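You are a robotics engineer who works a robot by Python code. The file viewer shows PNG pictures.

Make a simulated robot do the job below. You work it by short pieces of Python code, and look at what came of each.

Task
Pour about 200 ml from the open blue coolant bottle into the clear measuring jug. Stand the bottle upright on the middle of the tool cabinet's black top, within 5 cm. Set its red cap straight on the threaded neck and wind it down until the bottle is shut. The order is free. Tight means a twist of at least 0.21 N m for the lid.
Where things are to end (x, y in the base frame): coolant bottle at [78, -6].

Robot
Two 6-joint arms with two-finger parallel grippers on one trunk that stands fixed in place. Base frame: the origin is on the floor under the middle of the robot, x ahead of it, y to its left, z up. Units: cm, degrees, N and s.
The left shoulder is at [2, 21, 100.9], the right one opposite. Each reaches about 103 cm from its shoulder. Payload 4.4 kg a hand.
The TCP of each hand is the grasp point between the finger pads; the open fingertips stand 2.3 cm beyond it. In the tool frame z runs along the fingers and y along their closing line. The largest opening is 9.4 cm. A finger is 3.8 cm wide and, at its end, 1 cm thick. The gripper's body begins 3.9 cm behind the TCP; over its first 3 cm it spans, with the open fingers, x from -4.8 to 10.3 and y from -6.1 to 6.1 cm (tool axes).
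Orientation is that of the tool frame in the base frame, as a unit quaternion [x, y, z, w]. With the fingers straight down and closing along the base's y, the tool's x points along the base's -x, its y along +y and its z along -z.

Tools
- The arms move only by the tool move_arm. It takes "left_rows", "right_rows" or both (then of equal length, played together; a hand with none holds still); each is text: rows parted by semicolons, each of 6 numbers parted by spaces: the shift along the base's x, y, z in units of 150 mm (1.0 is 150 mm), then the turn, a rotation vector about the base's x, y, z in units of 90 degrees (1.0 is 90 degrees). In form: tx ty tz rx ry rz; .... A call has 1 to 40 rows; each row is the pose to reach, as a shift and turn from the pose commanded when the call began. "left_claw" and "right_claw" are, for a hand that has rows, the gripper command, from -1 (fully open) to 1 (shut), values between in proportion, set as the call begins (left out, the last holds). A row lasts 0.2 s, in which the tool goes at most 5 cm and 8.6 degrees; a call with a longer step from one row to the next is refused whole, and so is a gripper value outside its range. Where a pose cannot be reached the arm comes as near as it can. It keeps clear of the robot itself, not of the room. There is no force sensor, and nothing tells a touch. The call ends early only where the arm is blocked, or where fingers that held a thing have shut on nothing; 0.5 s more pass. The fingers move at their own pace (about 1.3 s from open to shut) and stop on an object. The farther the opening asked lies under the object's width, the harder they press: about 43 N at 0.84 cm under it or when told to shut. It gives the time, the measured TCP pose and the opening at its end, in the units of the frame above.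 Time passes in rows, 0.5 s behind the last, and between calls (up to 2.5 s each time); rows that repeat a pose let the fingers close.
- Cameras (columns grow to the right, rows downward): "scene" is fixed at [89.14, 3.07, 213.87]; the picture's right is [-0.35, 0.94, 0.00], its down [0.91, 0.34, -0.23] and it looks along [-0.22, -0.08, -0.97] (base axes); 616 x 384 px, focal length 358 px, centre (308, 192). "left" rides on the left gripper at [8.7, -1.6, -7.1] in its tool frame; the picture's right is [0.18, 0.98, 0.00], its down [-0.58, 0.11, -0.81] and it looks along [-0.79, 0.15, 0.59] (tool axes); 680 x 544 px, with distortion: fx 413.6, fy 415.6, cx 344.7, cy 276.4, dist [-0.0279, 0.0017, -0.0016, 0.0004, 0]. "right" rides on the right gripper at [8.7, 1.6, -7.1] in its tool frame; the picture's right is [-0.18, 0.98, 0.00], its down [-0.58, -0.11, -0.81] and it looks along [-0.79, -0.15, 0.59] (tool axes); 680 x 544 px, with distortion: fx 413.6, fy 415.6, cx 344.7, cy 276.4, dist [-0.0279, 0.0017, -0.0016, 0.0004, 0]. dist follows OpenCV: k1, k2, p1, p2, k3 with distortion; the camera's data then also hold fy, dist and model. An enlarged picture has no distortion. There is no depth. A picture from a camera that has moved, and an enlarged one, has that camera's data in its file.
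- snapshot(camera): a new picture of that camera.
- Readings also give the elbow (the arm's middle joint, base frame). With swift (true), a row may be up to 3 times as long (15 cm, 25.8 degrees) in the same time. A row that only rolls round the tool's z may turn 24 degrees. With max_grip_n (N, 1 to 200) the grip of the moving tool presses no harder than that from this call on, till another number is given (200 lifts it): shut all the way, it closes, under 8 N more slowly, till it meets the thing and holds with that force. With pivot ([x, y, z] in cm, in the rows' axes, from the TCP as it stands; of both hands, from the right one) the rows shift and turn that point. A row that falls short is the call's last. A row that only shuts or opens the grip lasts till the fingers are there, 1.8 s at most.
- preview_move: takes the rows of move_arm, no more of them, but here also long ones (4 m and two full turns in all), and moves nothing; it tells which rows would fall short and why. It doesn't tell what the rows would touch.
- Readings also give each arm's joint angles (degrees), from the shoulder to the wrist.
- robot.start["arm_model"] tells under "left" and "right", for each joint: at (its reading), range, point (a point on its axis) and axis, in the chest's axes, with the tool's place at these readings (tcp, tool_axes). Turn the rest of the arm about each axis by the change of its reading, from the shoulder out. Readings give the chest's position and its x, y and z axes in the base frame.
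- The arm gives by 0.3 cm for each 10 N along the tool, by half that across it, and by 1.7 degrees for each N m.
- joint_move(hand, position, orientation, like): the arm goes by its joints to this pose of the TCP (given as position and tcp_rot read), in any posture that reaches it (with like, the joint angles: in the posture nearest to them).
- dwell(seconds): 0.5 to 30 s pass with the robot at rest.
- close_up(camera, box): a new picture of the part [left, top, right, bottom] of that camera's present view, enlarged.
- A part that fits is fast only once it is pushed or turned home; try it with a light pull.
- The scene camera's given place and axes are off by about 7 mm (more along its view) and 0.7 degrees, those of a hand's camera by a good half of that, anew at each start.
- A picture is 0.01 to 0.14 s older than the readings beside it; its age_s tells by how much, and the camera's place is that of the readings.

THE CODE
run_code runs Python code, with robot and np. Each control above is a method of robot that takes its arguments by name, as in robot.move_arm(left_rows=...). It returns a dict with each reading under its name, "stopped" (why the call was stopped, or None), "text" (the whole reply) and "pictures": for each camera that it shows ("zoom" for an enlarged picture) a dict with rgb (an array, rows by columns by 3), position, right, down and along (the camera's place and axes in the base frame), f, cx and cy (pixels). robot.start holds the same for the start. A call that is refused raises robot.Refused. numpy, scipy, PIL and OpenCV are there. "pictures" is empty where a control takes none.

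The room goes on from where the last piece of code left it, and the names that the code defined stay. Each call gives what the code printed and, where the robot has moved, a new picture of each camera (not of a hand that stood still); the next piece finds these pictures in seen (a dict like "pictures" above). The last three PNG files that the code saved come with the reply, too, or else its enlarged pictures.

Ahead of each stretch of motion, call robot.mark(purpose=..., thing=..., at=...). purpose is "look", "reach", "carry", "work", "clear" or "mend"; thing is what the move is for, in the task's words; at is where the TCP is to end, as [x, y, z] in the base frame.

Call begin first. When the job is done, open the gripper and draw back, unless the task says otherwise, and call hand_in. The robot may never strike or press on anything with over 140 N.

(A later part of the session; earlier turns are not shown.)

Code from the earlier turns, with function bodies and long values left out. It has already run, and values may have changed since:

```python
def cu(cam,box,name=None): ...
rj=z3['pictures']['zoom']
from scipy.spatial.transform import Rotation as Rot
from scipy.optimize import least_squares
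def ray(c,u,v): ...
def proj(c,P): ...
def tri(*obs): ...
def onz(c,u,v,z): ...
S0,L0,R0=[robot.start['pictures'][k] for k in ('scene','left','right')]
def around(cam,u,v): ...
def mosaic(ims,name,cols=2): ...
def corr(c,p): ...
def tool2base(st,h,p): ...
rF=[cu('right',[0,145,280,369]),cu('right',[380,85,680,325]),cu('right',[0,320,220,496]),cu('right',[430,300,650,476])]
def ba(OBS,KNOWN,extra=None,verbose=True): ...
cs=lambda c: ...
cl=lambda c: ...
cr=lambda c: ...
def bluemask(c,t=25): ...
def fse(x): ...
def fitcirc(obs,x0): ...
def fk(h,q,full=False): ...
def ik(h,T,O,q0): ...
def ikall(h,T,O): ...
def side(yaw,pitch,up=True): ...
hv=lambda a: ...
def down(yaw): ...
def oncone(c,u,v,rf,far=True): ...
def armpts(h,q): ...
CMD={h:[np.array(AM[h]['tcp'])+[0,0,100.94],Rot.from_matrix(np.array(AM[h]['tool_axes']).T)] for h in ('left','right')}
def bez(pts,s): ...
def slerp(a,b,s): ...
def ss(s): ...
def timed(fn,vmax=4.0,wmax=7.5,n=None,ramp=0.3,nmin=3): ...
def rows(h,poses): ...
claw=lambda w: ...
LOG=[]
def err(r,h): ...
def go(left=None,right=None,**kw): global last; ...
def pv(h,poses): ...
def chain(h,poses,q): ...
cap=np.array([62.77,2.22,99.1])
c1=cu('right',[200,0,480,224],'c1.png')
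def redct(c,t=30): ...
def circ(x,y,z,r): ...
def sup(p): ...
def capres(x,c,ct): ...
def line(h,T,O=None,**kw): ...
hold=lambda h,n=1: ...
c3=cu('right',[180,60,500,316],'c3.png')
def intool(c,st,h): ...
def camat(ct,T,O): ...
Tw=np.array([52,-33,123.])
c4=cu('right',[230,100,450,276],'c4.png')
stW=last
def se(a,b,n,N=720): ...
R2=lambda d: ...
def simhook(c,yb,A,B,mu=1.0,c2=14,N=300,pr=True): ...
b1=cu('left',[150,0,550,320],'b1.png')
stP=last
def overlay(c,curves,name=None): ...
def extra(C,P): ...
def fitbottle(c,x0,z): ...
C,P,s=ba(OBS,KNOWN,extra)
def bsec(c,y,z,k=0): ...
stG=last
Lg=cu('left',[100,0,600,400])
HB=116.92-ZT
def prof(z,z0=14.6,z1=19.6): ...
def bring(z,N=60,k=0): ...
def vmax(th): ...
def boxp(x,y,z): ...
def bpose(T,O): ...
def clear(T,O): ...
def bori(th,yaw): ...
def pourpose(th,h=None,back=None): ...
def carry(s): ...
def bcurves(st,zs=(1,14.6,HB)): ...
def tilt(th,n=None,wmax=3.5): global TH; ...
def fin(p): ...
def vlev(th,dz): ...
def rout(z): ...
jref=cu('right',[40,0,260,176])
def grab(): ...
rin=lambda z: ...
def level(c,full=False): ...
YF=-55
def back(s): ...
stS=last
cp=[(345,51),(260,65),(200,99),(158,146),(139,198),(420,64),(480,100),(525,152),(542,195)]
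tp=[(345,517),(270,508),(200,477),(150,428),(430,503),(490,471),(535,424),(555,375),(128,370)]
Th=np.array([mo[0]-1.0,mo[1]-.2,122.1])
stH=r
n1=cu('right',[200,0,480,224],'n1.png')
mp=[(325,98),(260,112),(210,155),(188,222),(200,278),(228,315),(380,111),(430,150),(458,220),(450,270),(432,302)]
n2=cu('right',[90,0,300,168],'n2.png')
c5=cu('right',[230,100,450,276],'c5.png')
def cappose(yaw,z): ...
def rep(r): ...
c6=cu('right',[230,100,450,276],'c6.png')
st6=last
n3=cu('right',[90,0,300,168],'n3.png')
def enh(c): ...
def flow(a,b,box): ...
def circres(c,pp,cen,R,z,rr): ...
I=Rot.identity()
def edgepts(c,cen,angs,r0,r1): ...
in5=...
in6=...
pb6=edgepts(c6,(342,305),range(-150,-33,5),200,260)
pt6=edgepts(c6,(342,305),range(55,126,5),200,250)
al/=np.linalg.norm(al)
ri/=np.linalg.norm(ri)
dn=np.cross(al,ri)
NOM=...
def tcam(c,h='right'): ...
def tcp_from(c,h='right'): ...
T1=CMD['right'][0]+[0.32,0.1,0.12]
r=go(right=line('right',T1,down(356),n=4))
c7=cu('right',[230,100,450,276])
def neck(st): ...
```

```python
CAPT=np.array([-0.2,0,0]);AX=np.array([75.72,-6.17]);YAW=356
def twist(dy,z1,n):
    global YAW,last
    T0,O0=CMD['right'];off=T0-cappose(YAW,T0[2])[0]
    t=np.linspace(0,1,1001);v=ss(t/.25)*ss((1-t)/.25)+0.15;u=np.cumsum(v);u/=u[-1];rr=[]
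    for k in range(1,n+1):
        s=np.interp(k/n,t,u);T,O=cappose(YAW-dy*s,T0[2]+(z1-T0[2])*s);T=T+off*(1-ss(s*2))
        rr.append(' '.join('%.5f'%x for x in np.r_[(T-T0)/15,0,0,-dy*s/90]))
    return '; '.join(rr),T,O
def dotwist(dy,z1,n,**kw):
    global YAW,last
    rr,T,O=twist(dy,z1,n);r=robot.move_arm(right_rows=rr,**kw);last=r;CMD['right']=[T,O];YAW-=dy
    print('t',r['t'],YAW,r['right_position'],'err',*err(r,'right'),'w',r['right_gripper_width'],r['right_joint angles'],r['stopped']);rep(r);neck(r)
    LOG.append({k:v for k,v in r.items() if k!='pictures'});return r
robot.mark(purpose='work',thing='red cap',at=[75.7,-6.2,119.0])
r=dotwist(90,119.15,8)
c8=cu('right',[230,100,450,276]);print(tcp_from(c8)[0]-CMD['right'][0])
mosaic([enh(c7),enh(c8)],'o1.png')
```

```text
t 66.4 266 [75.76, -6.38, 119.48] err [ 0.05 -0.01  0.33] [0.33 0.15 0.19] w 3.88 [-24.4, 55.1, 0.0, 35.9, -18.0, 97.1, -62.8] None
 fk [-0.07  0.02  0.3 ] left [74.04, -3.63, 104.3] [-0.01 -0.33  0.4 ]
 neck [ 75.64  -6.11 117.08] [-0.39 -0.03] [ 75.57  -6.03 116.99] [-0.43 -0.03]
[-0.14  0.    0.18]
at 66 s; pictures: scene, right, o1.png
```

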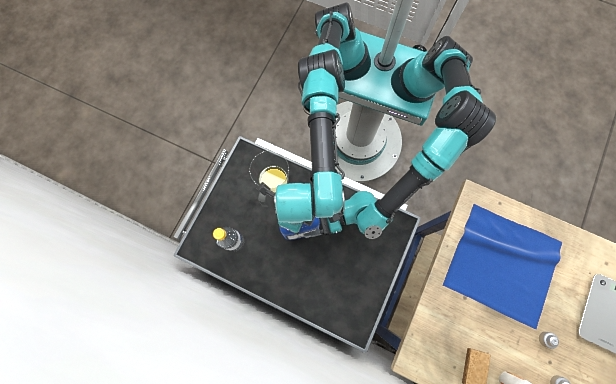

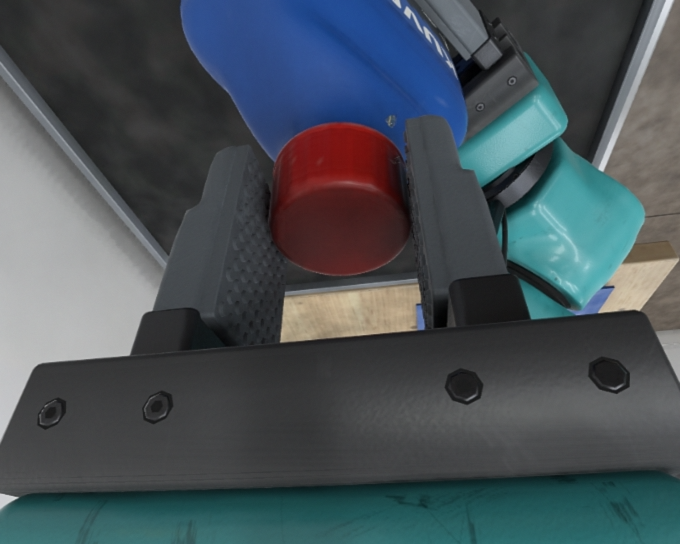

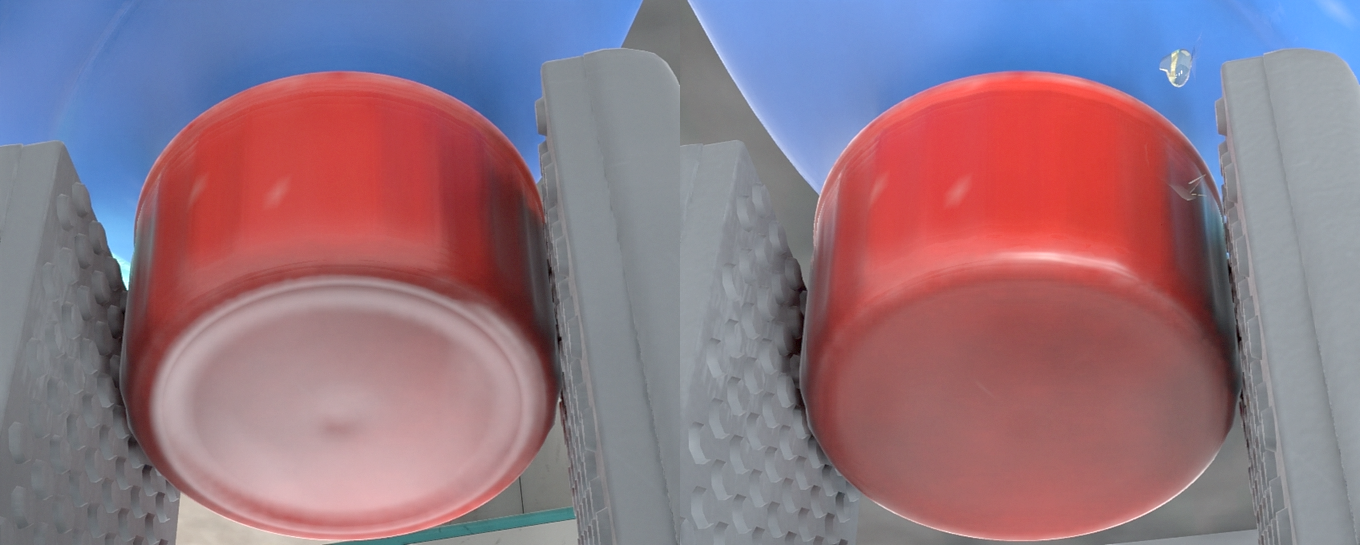

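```python
r=dotwist(170,119.02,13)
c9=cu('right',[230,100,450,276]);print(tcp_from(c9)[0]-CMD['right'][0])
mosaic([enh(c8),enh(c9)],'o1.png')
```

```text
t 69.6 96 [75.53, -5.96, 119.13] err [-0.17  0.01  0.11] [-0.06 -0.41  0.97] w 3.88 [-24.7, 55.2, 0.0, 36.2, -18.4, 96.6, 106.8] None
 fk [0.   0.02 0.31] left [74.07, -3.61, 104.29] [-0.11 -0.06 -0.53]
 neck [ 75.64  -6.09 117.1 ] [-0.18  0.1 ] [ 75.62  -6.02 116.98] [-0.16  0.08]
[-0.11 -0.04  0.18]
at 70 s; pictures: scene, right, o1.png
```

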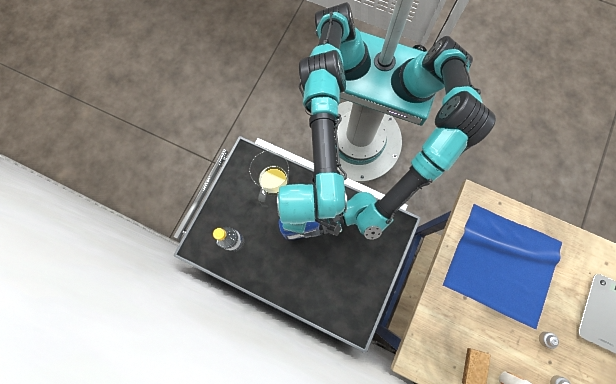

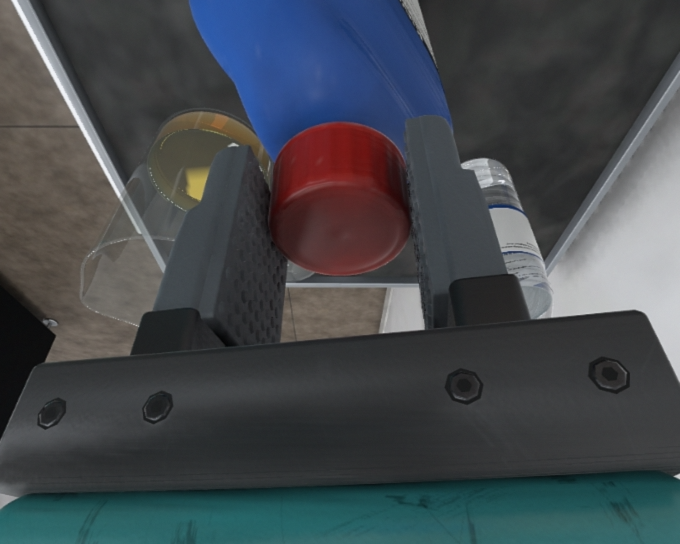

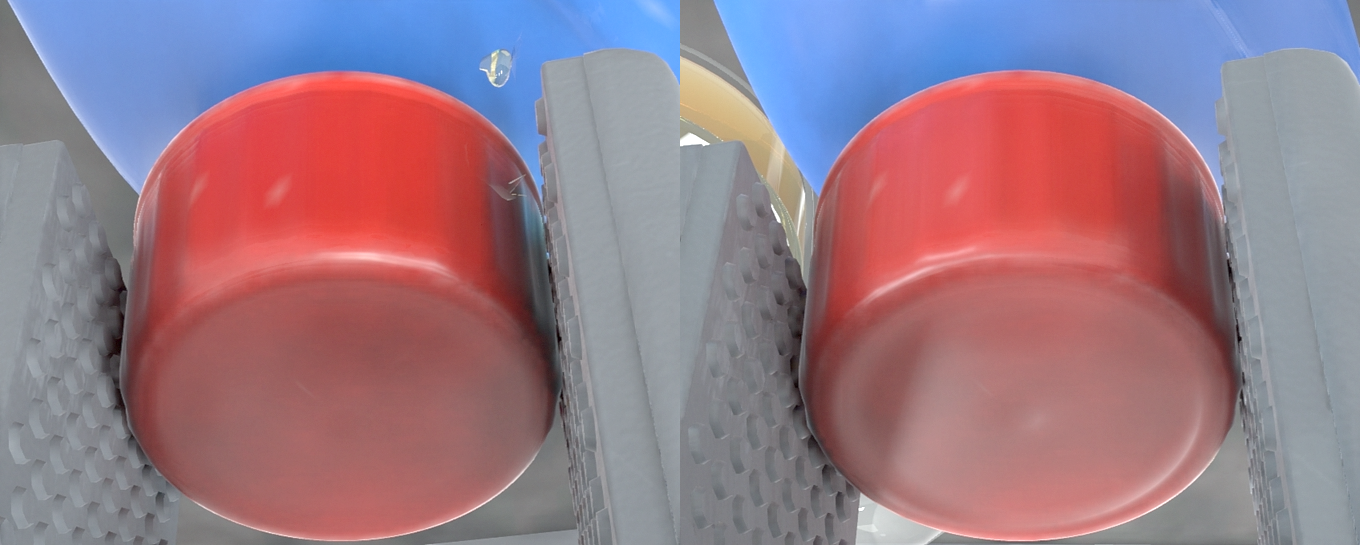

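```python
print(np.degrees((tcp_from(c9)[1]*CMD['right'][1].inv()).as_rotvec()))
r=dotwist(8,119.08,3)
c10=cu('right',[230,100,450,276]);print(tcp_from(c10)[0]-CMD['right'][0],np.degrees((tcp_from(c10)[1]*CMD['right'][1].inv()).as_rotvec()))
mosaic([enh(c9),enh(c10)],'o1.png')
```

```text
[-0.14 -0.27  1.06]
t 70.5 88 [75.73, -5.95, 119.16] err [0.   0.02 0.08] [-0.32  0.01  1.35] w 3.88 [-24.7, 55.4, 0.0, 36.0, -18.5, 97.1, 114.4] None
 fk [-0.08  0.01  0.14] left [74.07, -3.75, 104.36] [-0.32 -0.02 -1.06]
 neck [ 75.54  -6.13 117.05] [-0.07  0.33] [ 75.6   -6.13 117.06] [-0.12  0.28]
[-0.2  -0.08  0.11] [-0.2   0.01  1.29]
at 70 s; pictures: scene, right, o1.png
```

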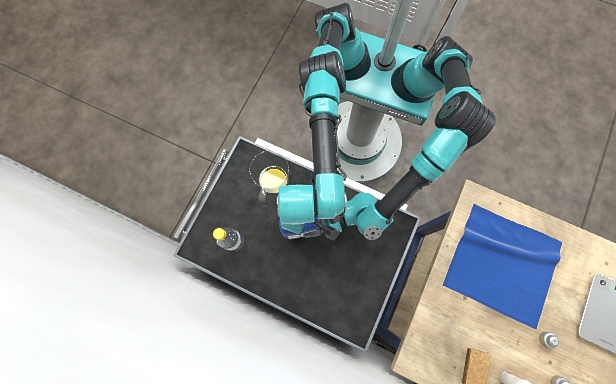

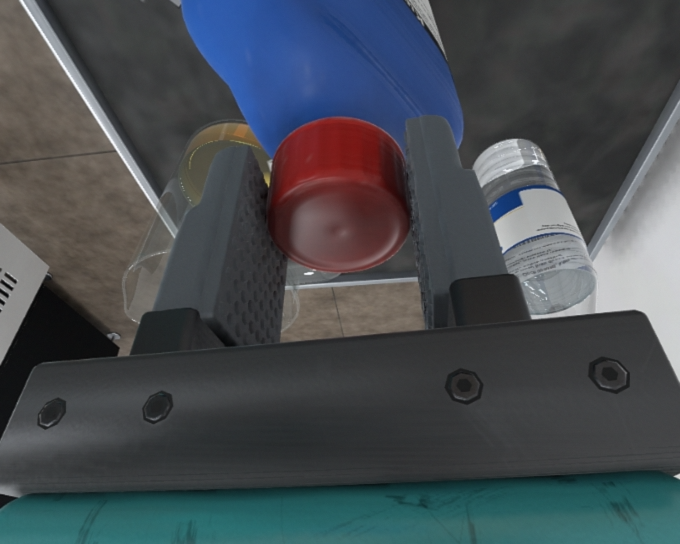

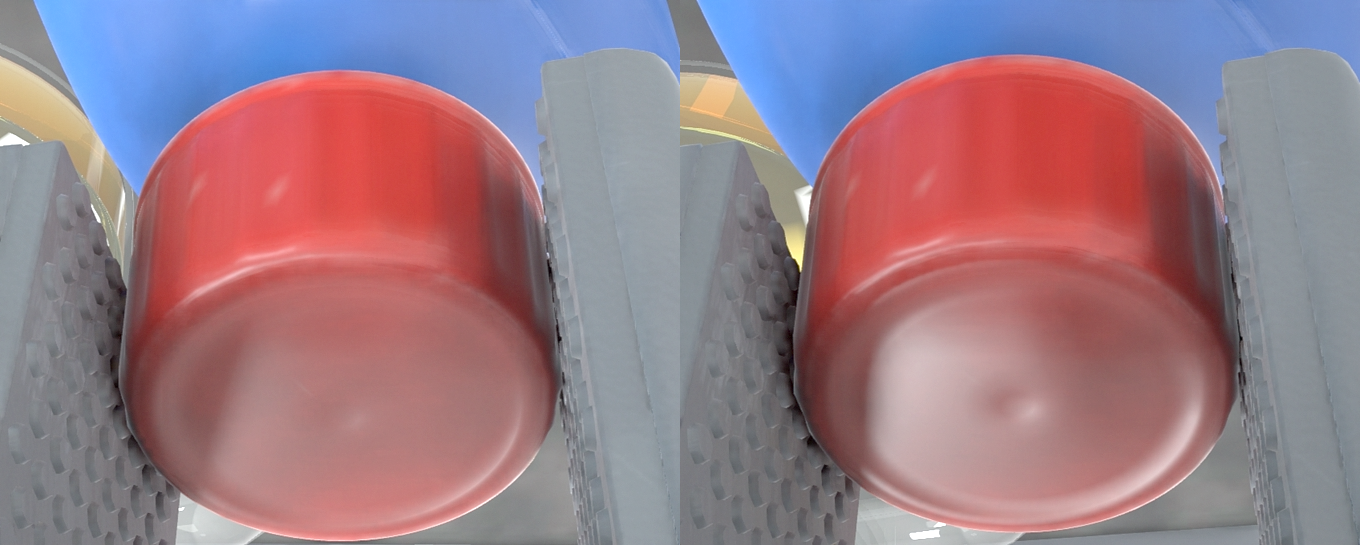

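```python
robot.mark(purpose='work',thing='red cap',at=[75.7,-6.0,119.7])
r=go(right=line('right',CMD['right'][0]+[0,0,0.65],down(89),n=2));YAW=89;rep(r);neck(r)
c11=cu('right',[230,100,450,276]);print(tcp_from(c11)[0]-CMD['right'][0])
mosaic([enh(c10),enh(c11)],'o1.png')
```

```text
t 71.2 right [ 75.86  -5.89 119.3 ] err [ 0.13  0.08 -0.43] [-0.24  0.25  0.6 ] w 3.88 q [-24.7, 56.1, 0.0, 34.3, -18.5, 98.2, 113.9]
 fk [ 0.03  0.03 -0.34] left [74.08, -3.68, 104.36] [-0.44  0.2  -0.53]
 neck [ 75.68  -5.99 117.26] [0.01 0.41] [ 75.69  -6.01 117.05] [0.1 0.4]
[-0.14 -0.13 -0.56]
at 71 s; pictures: scene, o1.png
```

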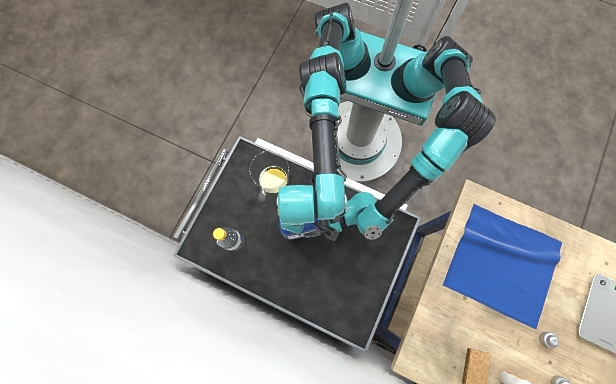

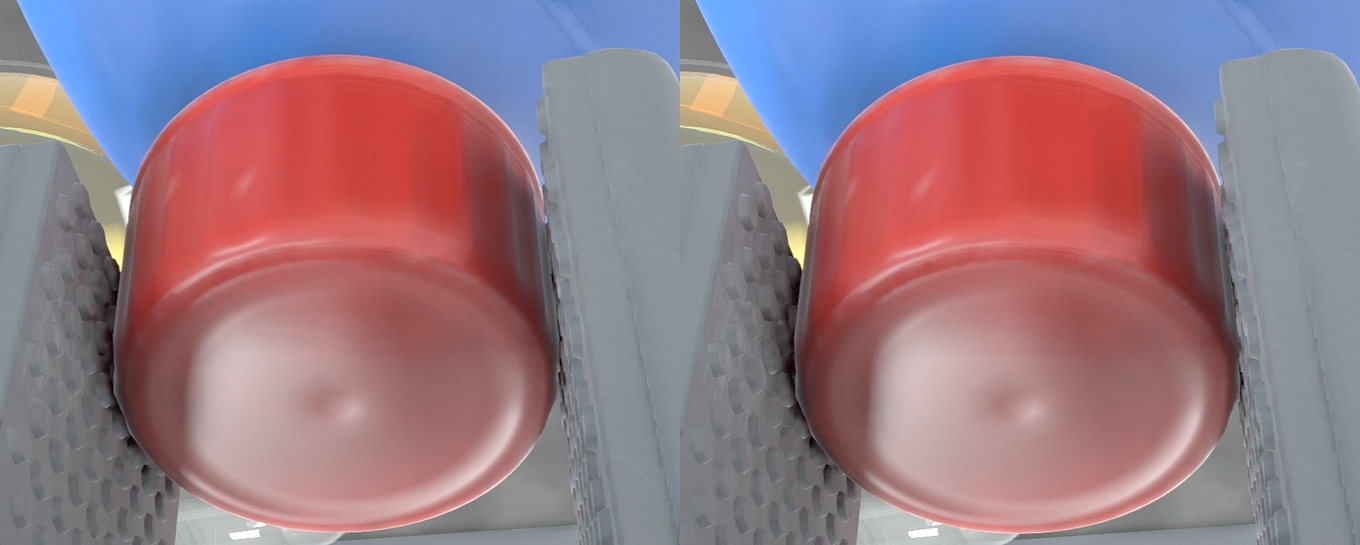

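```python
T0,O0=CMD['right'];TR=np.array([60,-20,133.])
pR=timed(lambda s:(bez([T0,T0+[0,-1.5,4],T0+[-5,-7,8],TR],s),O0),vmax=3.0)
TL0,OL0=CMD['left'];TL=TL0-15*hv(YF)+[0,0,5]
pL=timed(lambda s:(bez([TL0,TL0-9*hv(YF)+[0,0,.5],TL],s),OL0),vmax=2.6)
QR=chain('right',pR,last['right_joint angles']);QL=chain('left',pL,last['left_joint angles'])
for p,q in zip(pR,QR): print(p[0],q)
print(QL[-1]);assert QR[:,7].max()<.05 and QL[:,7].max()<.05
robot.mark(purpose='clear',thing='red cap',at=TR.tolist())
r=go(right=hold('right'),right_claw=-1)
r=go(right=pR)
robot.mark(purpose='clear',thing='coolant bottle',at=TL.round(1).tolist())
r=go(left=hold('left'),left_claw=-1)
r=go(left=pL)
f1=cu('scene',[245,190,347,254],'f1.png')
f2=cu('scene',[160,120,440,370],'f2.png')
```

```text
[ 75.72  -6.08 119.99] [-24.74  56.12   0.    33.24 -18.37  98.86 114.2    0.  ]
[ 75.59  -6.52 120.89] [-24.71  56.25   0.    31.44 -18.46 100.44 113.64   0.  ]
[ 74.96  -7.56 122.45] [-24.6   54.85   0.    31.57 -18.56 101.61 113.12   0.  ]
[ 73.69  -9.1  124.18] [-24.41  51.22   0.    35.77 -18.54 101.01 113.13   0.  ]
[ 72.08 -10.72 125.72] [-24.22  47.02   0.    41.18 -18.5   99.8  113.34   0.  ]
[ 70.32 -12.33 127.1 ] [-24.05  42.93   0.    46.39 -18.46  98.69 113.53   0.  ]
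[ 68.44 -13.9  128.37] [-23.9   39.03   0.    51.16 -18.44  97.81 113.66   0.  ]
[ 66.48 -15.44 129.56] [-23.77  35.31   0.    55.49 -18.44  97.19 113.73   0.  ]
[ 64.47 -16.93 130.7 ] [-23.67  31.76   0.    59.41 -18.44  96.81 113.75   0.  ]
[ 62.49 -18.33 131.75] [-23.6   28.47   0.    62.82 -18.44  96.67 113.72   0.  ]
[ 60.99 -19.35 132.51] [-23.56  26.1    0.    65.15 -18.45  96.7  113.68   0.  ]
[ 60.22 -19.86 132.89] [-23.55  24.91   0.    66.28 -18.45  96.75 113.65   0.  ]
[ 60. -20. 133.] [-23.55  24.58   0.    66.59 -18.45  96.77 113.64   0.  ]
[ -1.05  31.41   0.   100.62  96.9   45.15  41.47   0.  ]
t 72.4 right [ 75.62  -5.96 119.71] err [-0.11  0.01 -0.02] [-0.16  0.   -0.21] w 9.38 q [-24.8, 55.9, 0.0, 34.1, -18.6, 98.3, 114.5]
t 75.5 right [ 59.83 -19.99 133.06] err [-0.17  0.01  0.06] [-0.16  0.   -0.21] w 9.38 q [-23.6, 24.4, 0.0, 66.9, -18.7, 96.6, 113.8]
t 76.2 left [ 74.    -3.74 104.21] err [-0.08 -0.04 -0.07] [ 0.01 -0.23  0.  ] w 9.41 q [-9.2, 47.5, 0.0, 84.3, 103.5, 39.2, 39.9]
t 78.5 left [ 65.44   8.77 109.24] err [-0.03  0.18 -0.04] [ 0.01 -0.23  0.  ] w 9.41 q [-0.9, 31.4, 0.0, 100.6, 97.1, 45.4, 41.2]
at 78 s; pictures: scene, right, left, f1.png, f2.png
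```

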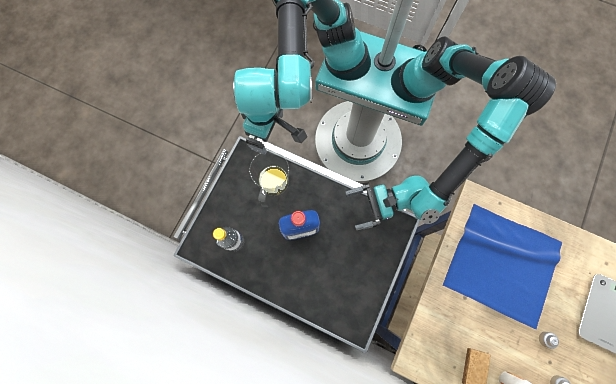

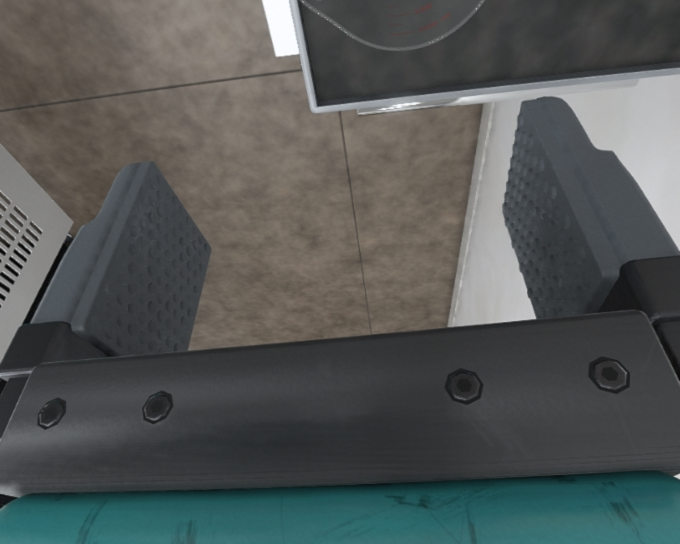

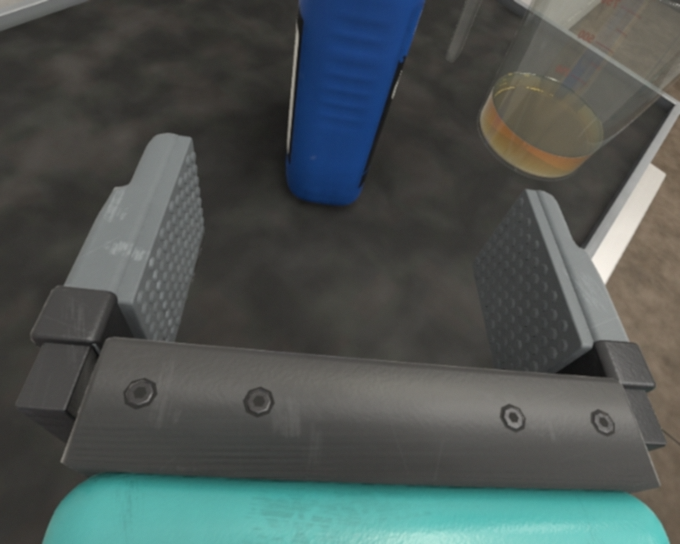

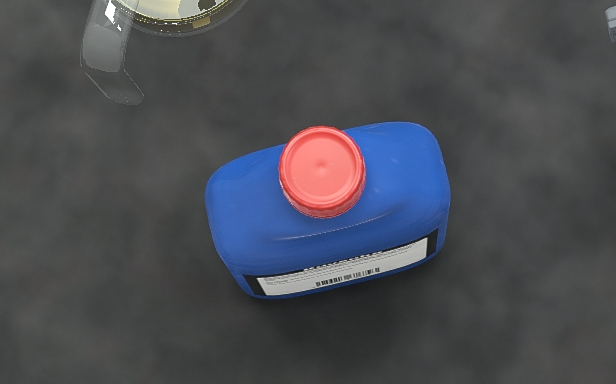

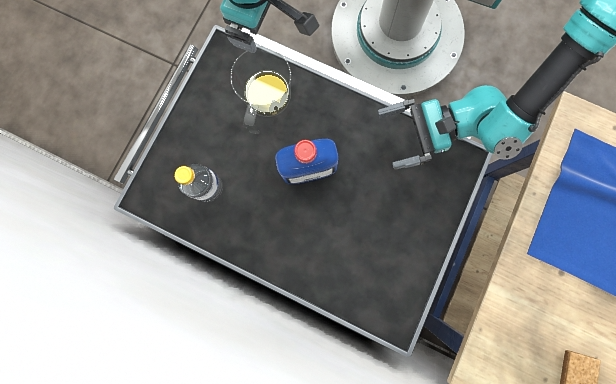

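```python
p=onz(cs(f1),321,165,118.7);print('cap',p,np.linalg.norm(p[:2]-[78,-6]),'top centre',(P['FRt']+P['NLt'])/2)
f3=cu('left',[430,0,680,200])
mosaic([f3,overlay(cl(f3),[circ(63.8,-20.5,z,rin(z)) for z in (96.2,98.91)])],'o1.png')
f4=cu('scene',[222,150,324,214],'f4.png')
```

```text
cap [ 75.58  -6.12 118.7 ] 2.4182510600621527 top centre [78.34 -5.92 96.76]
at 78 s; pictures: o1.png, f4.png
```

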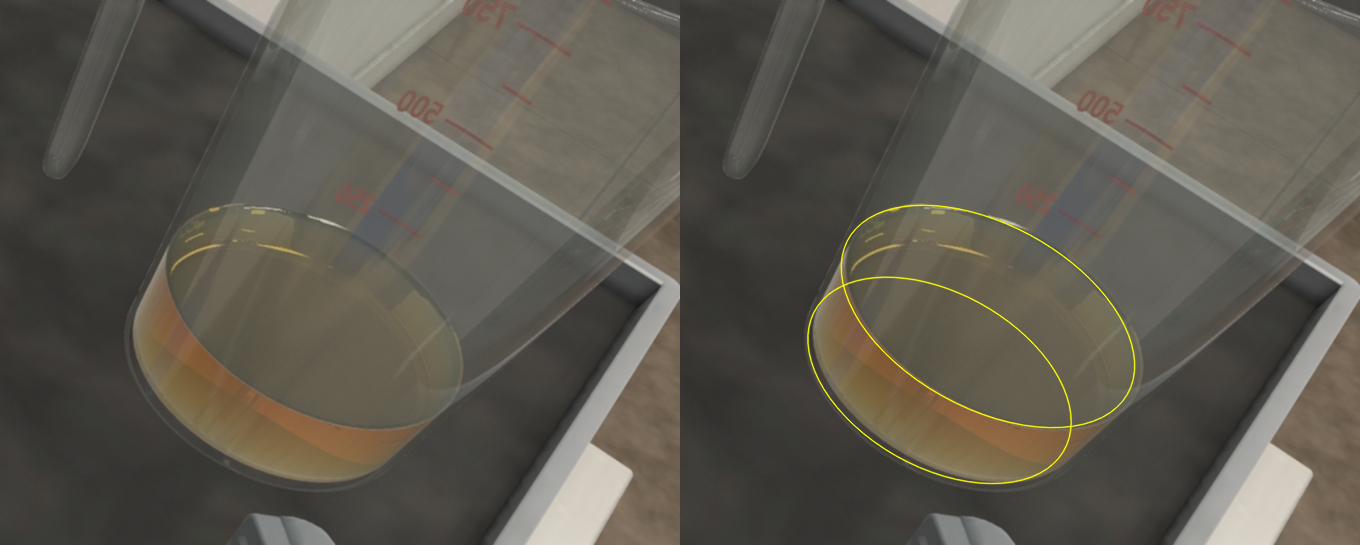

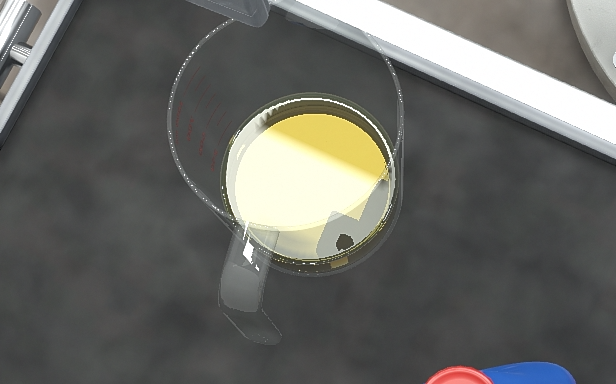

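Request:
hand_in()

```text
Handed in.
```

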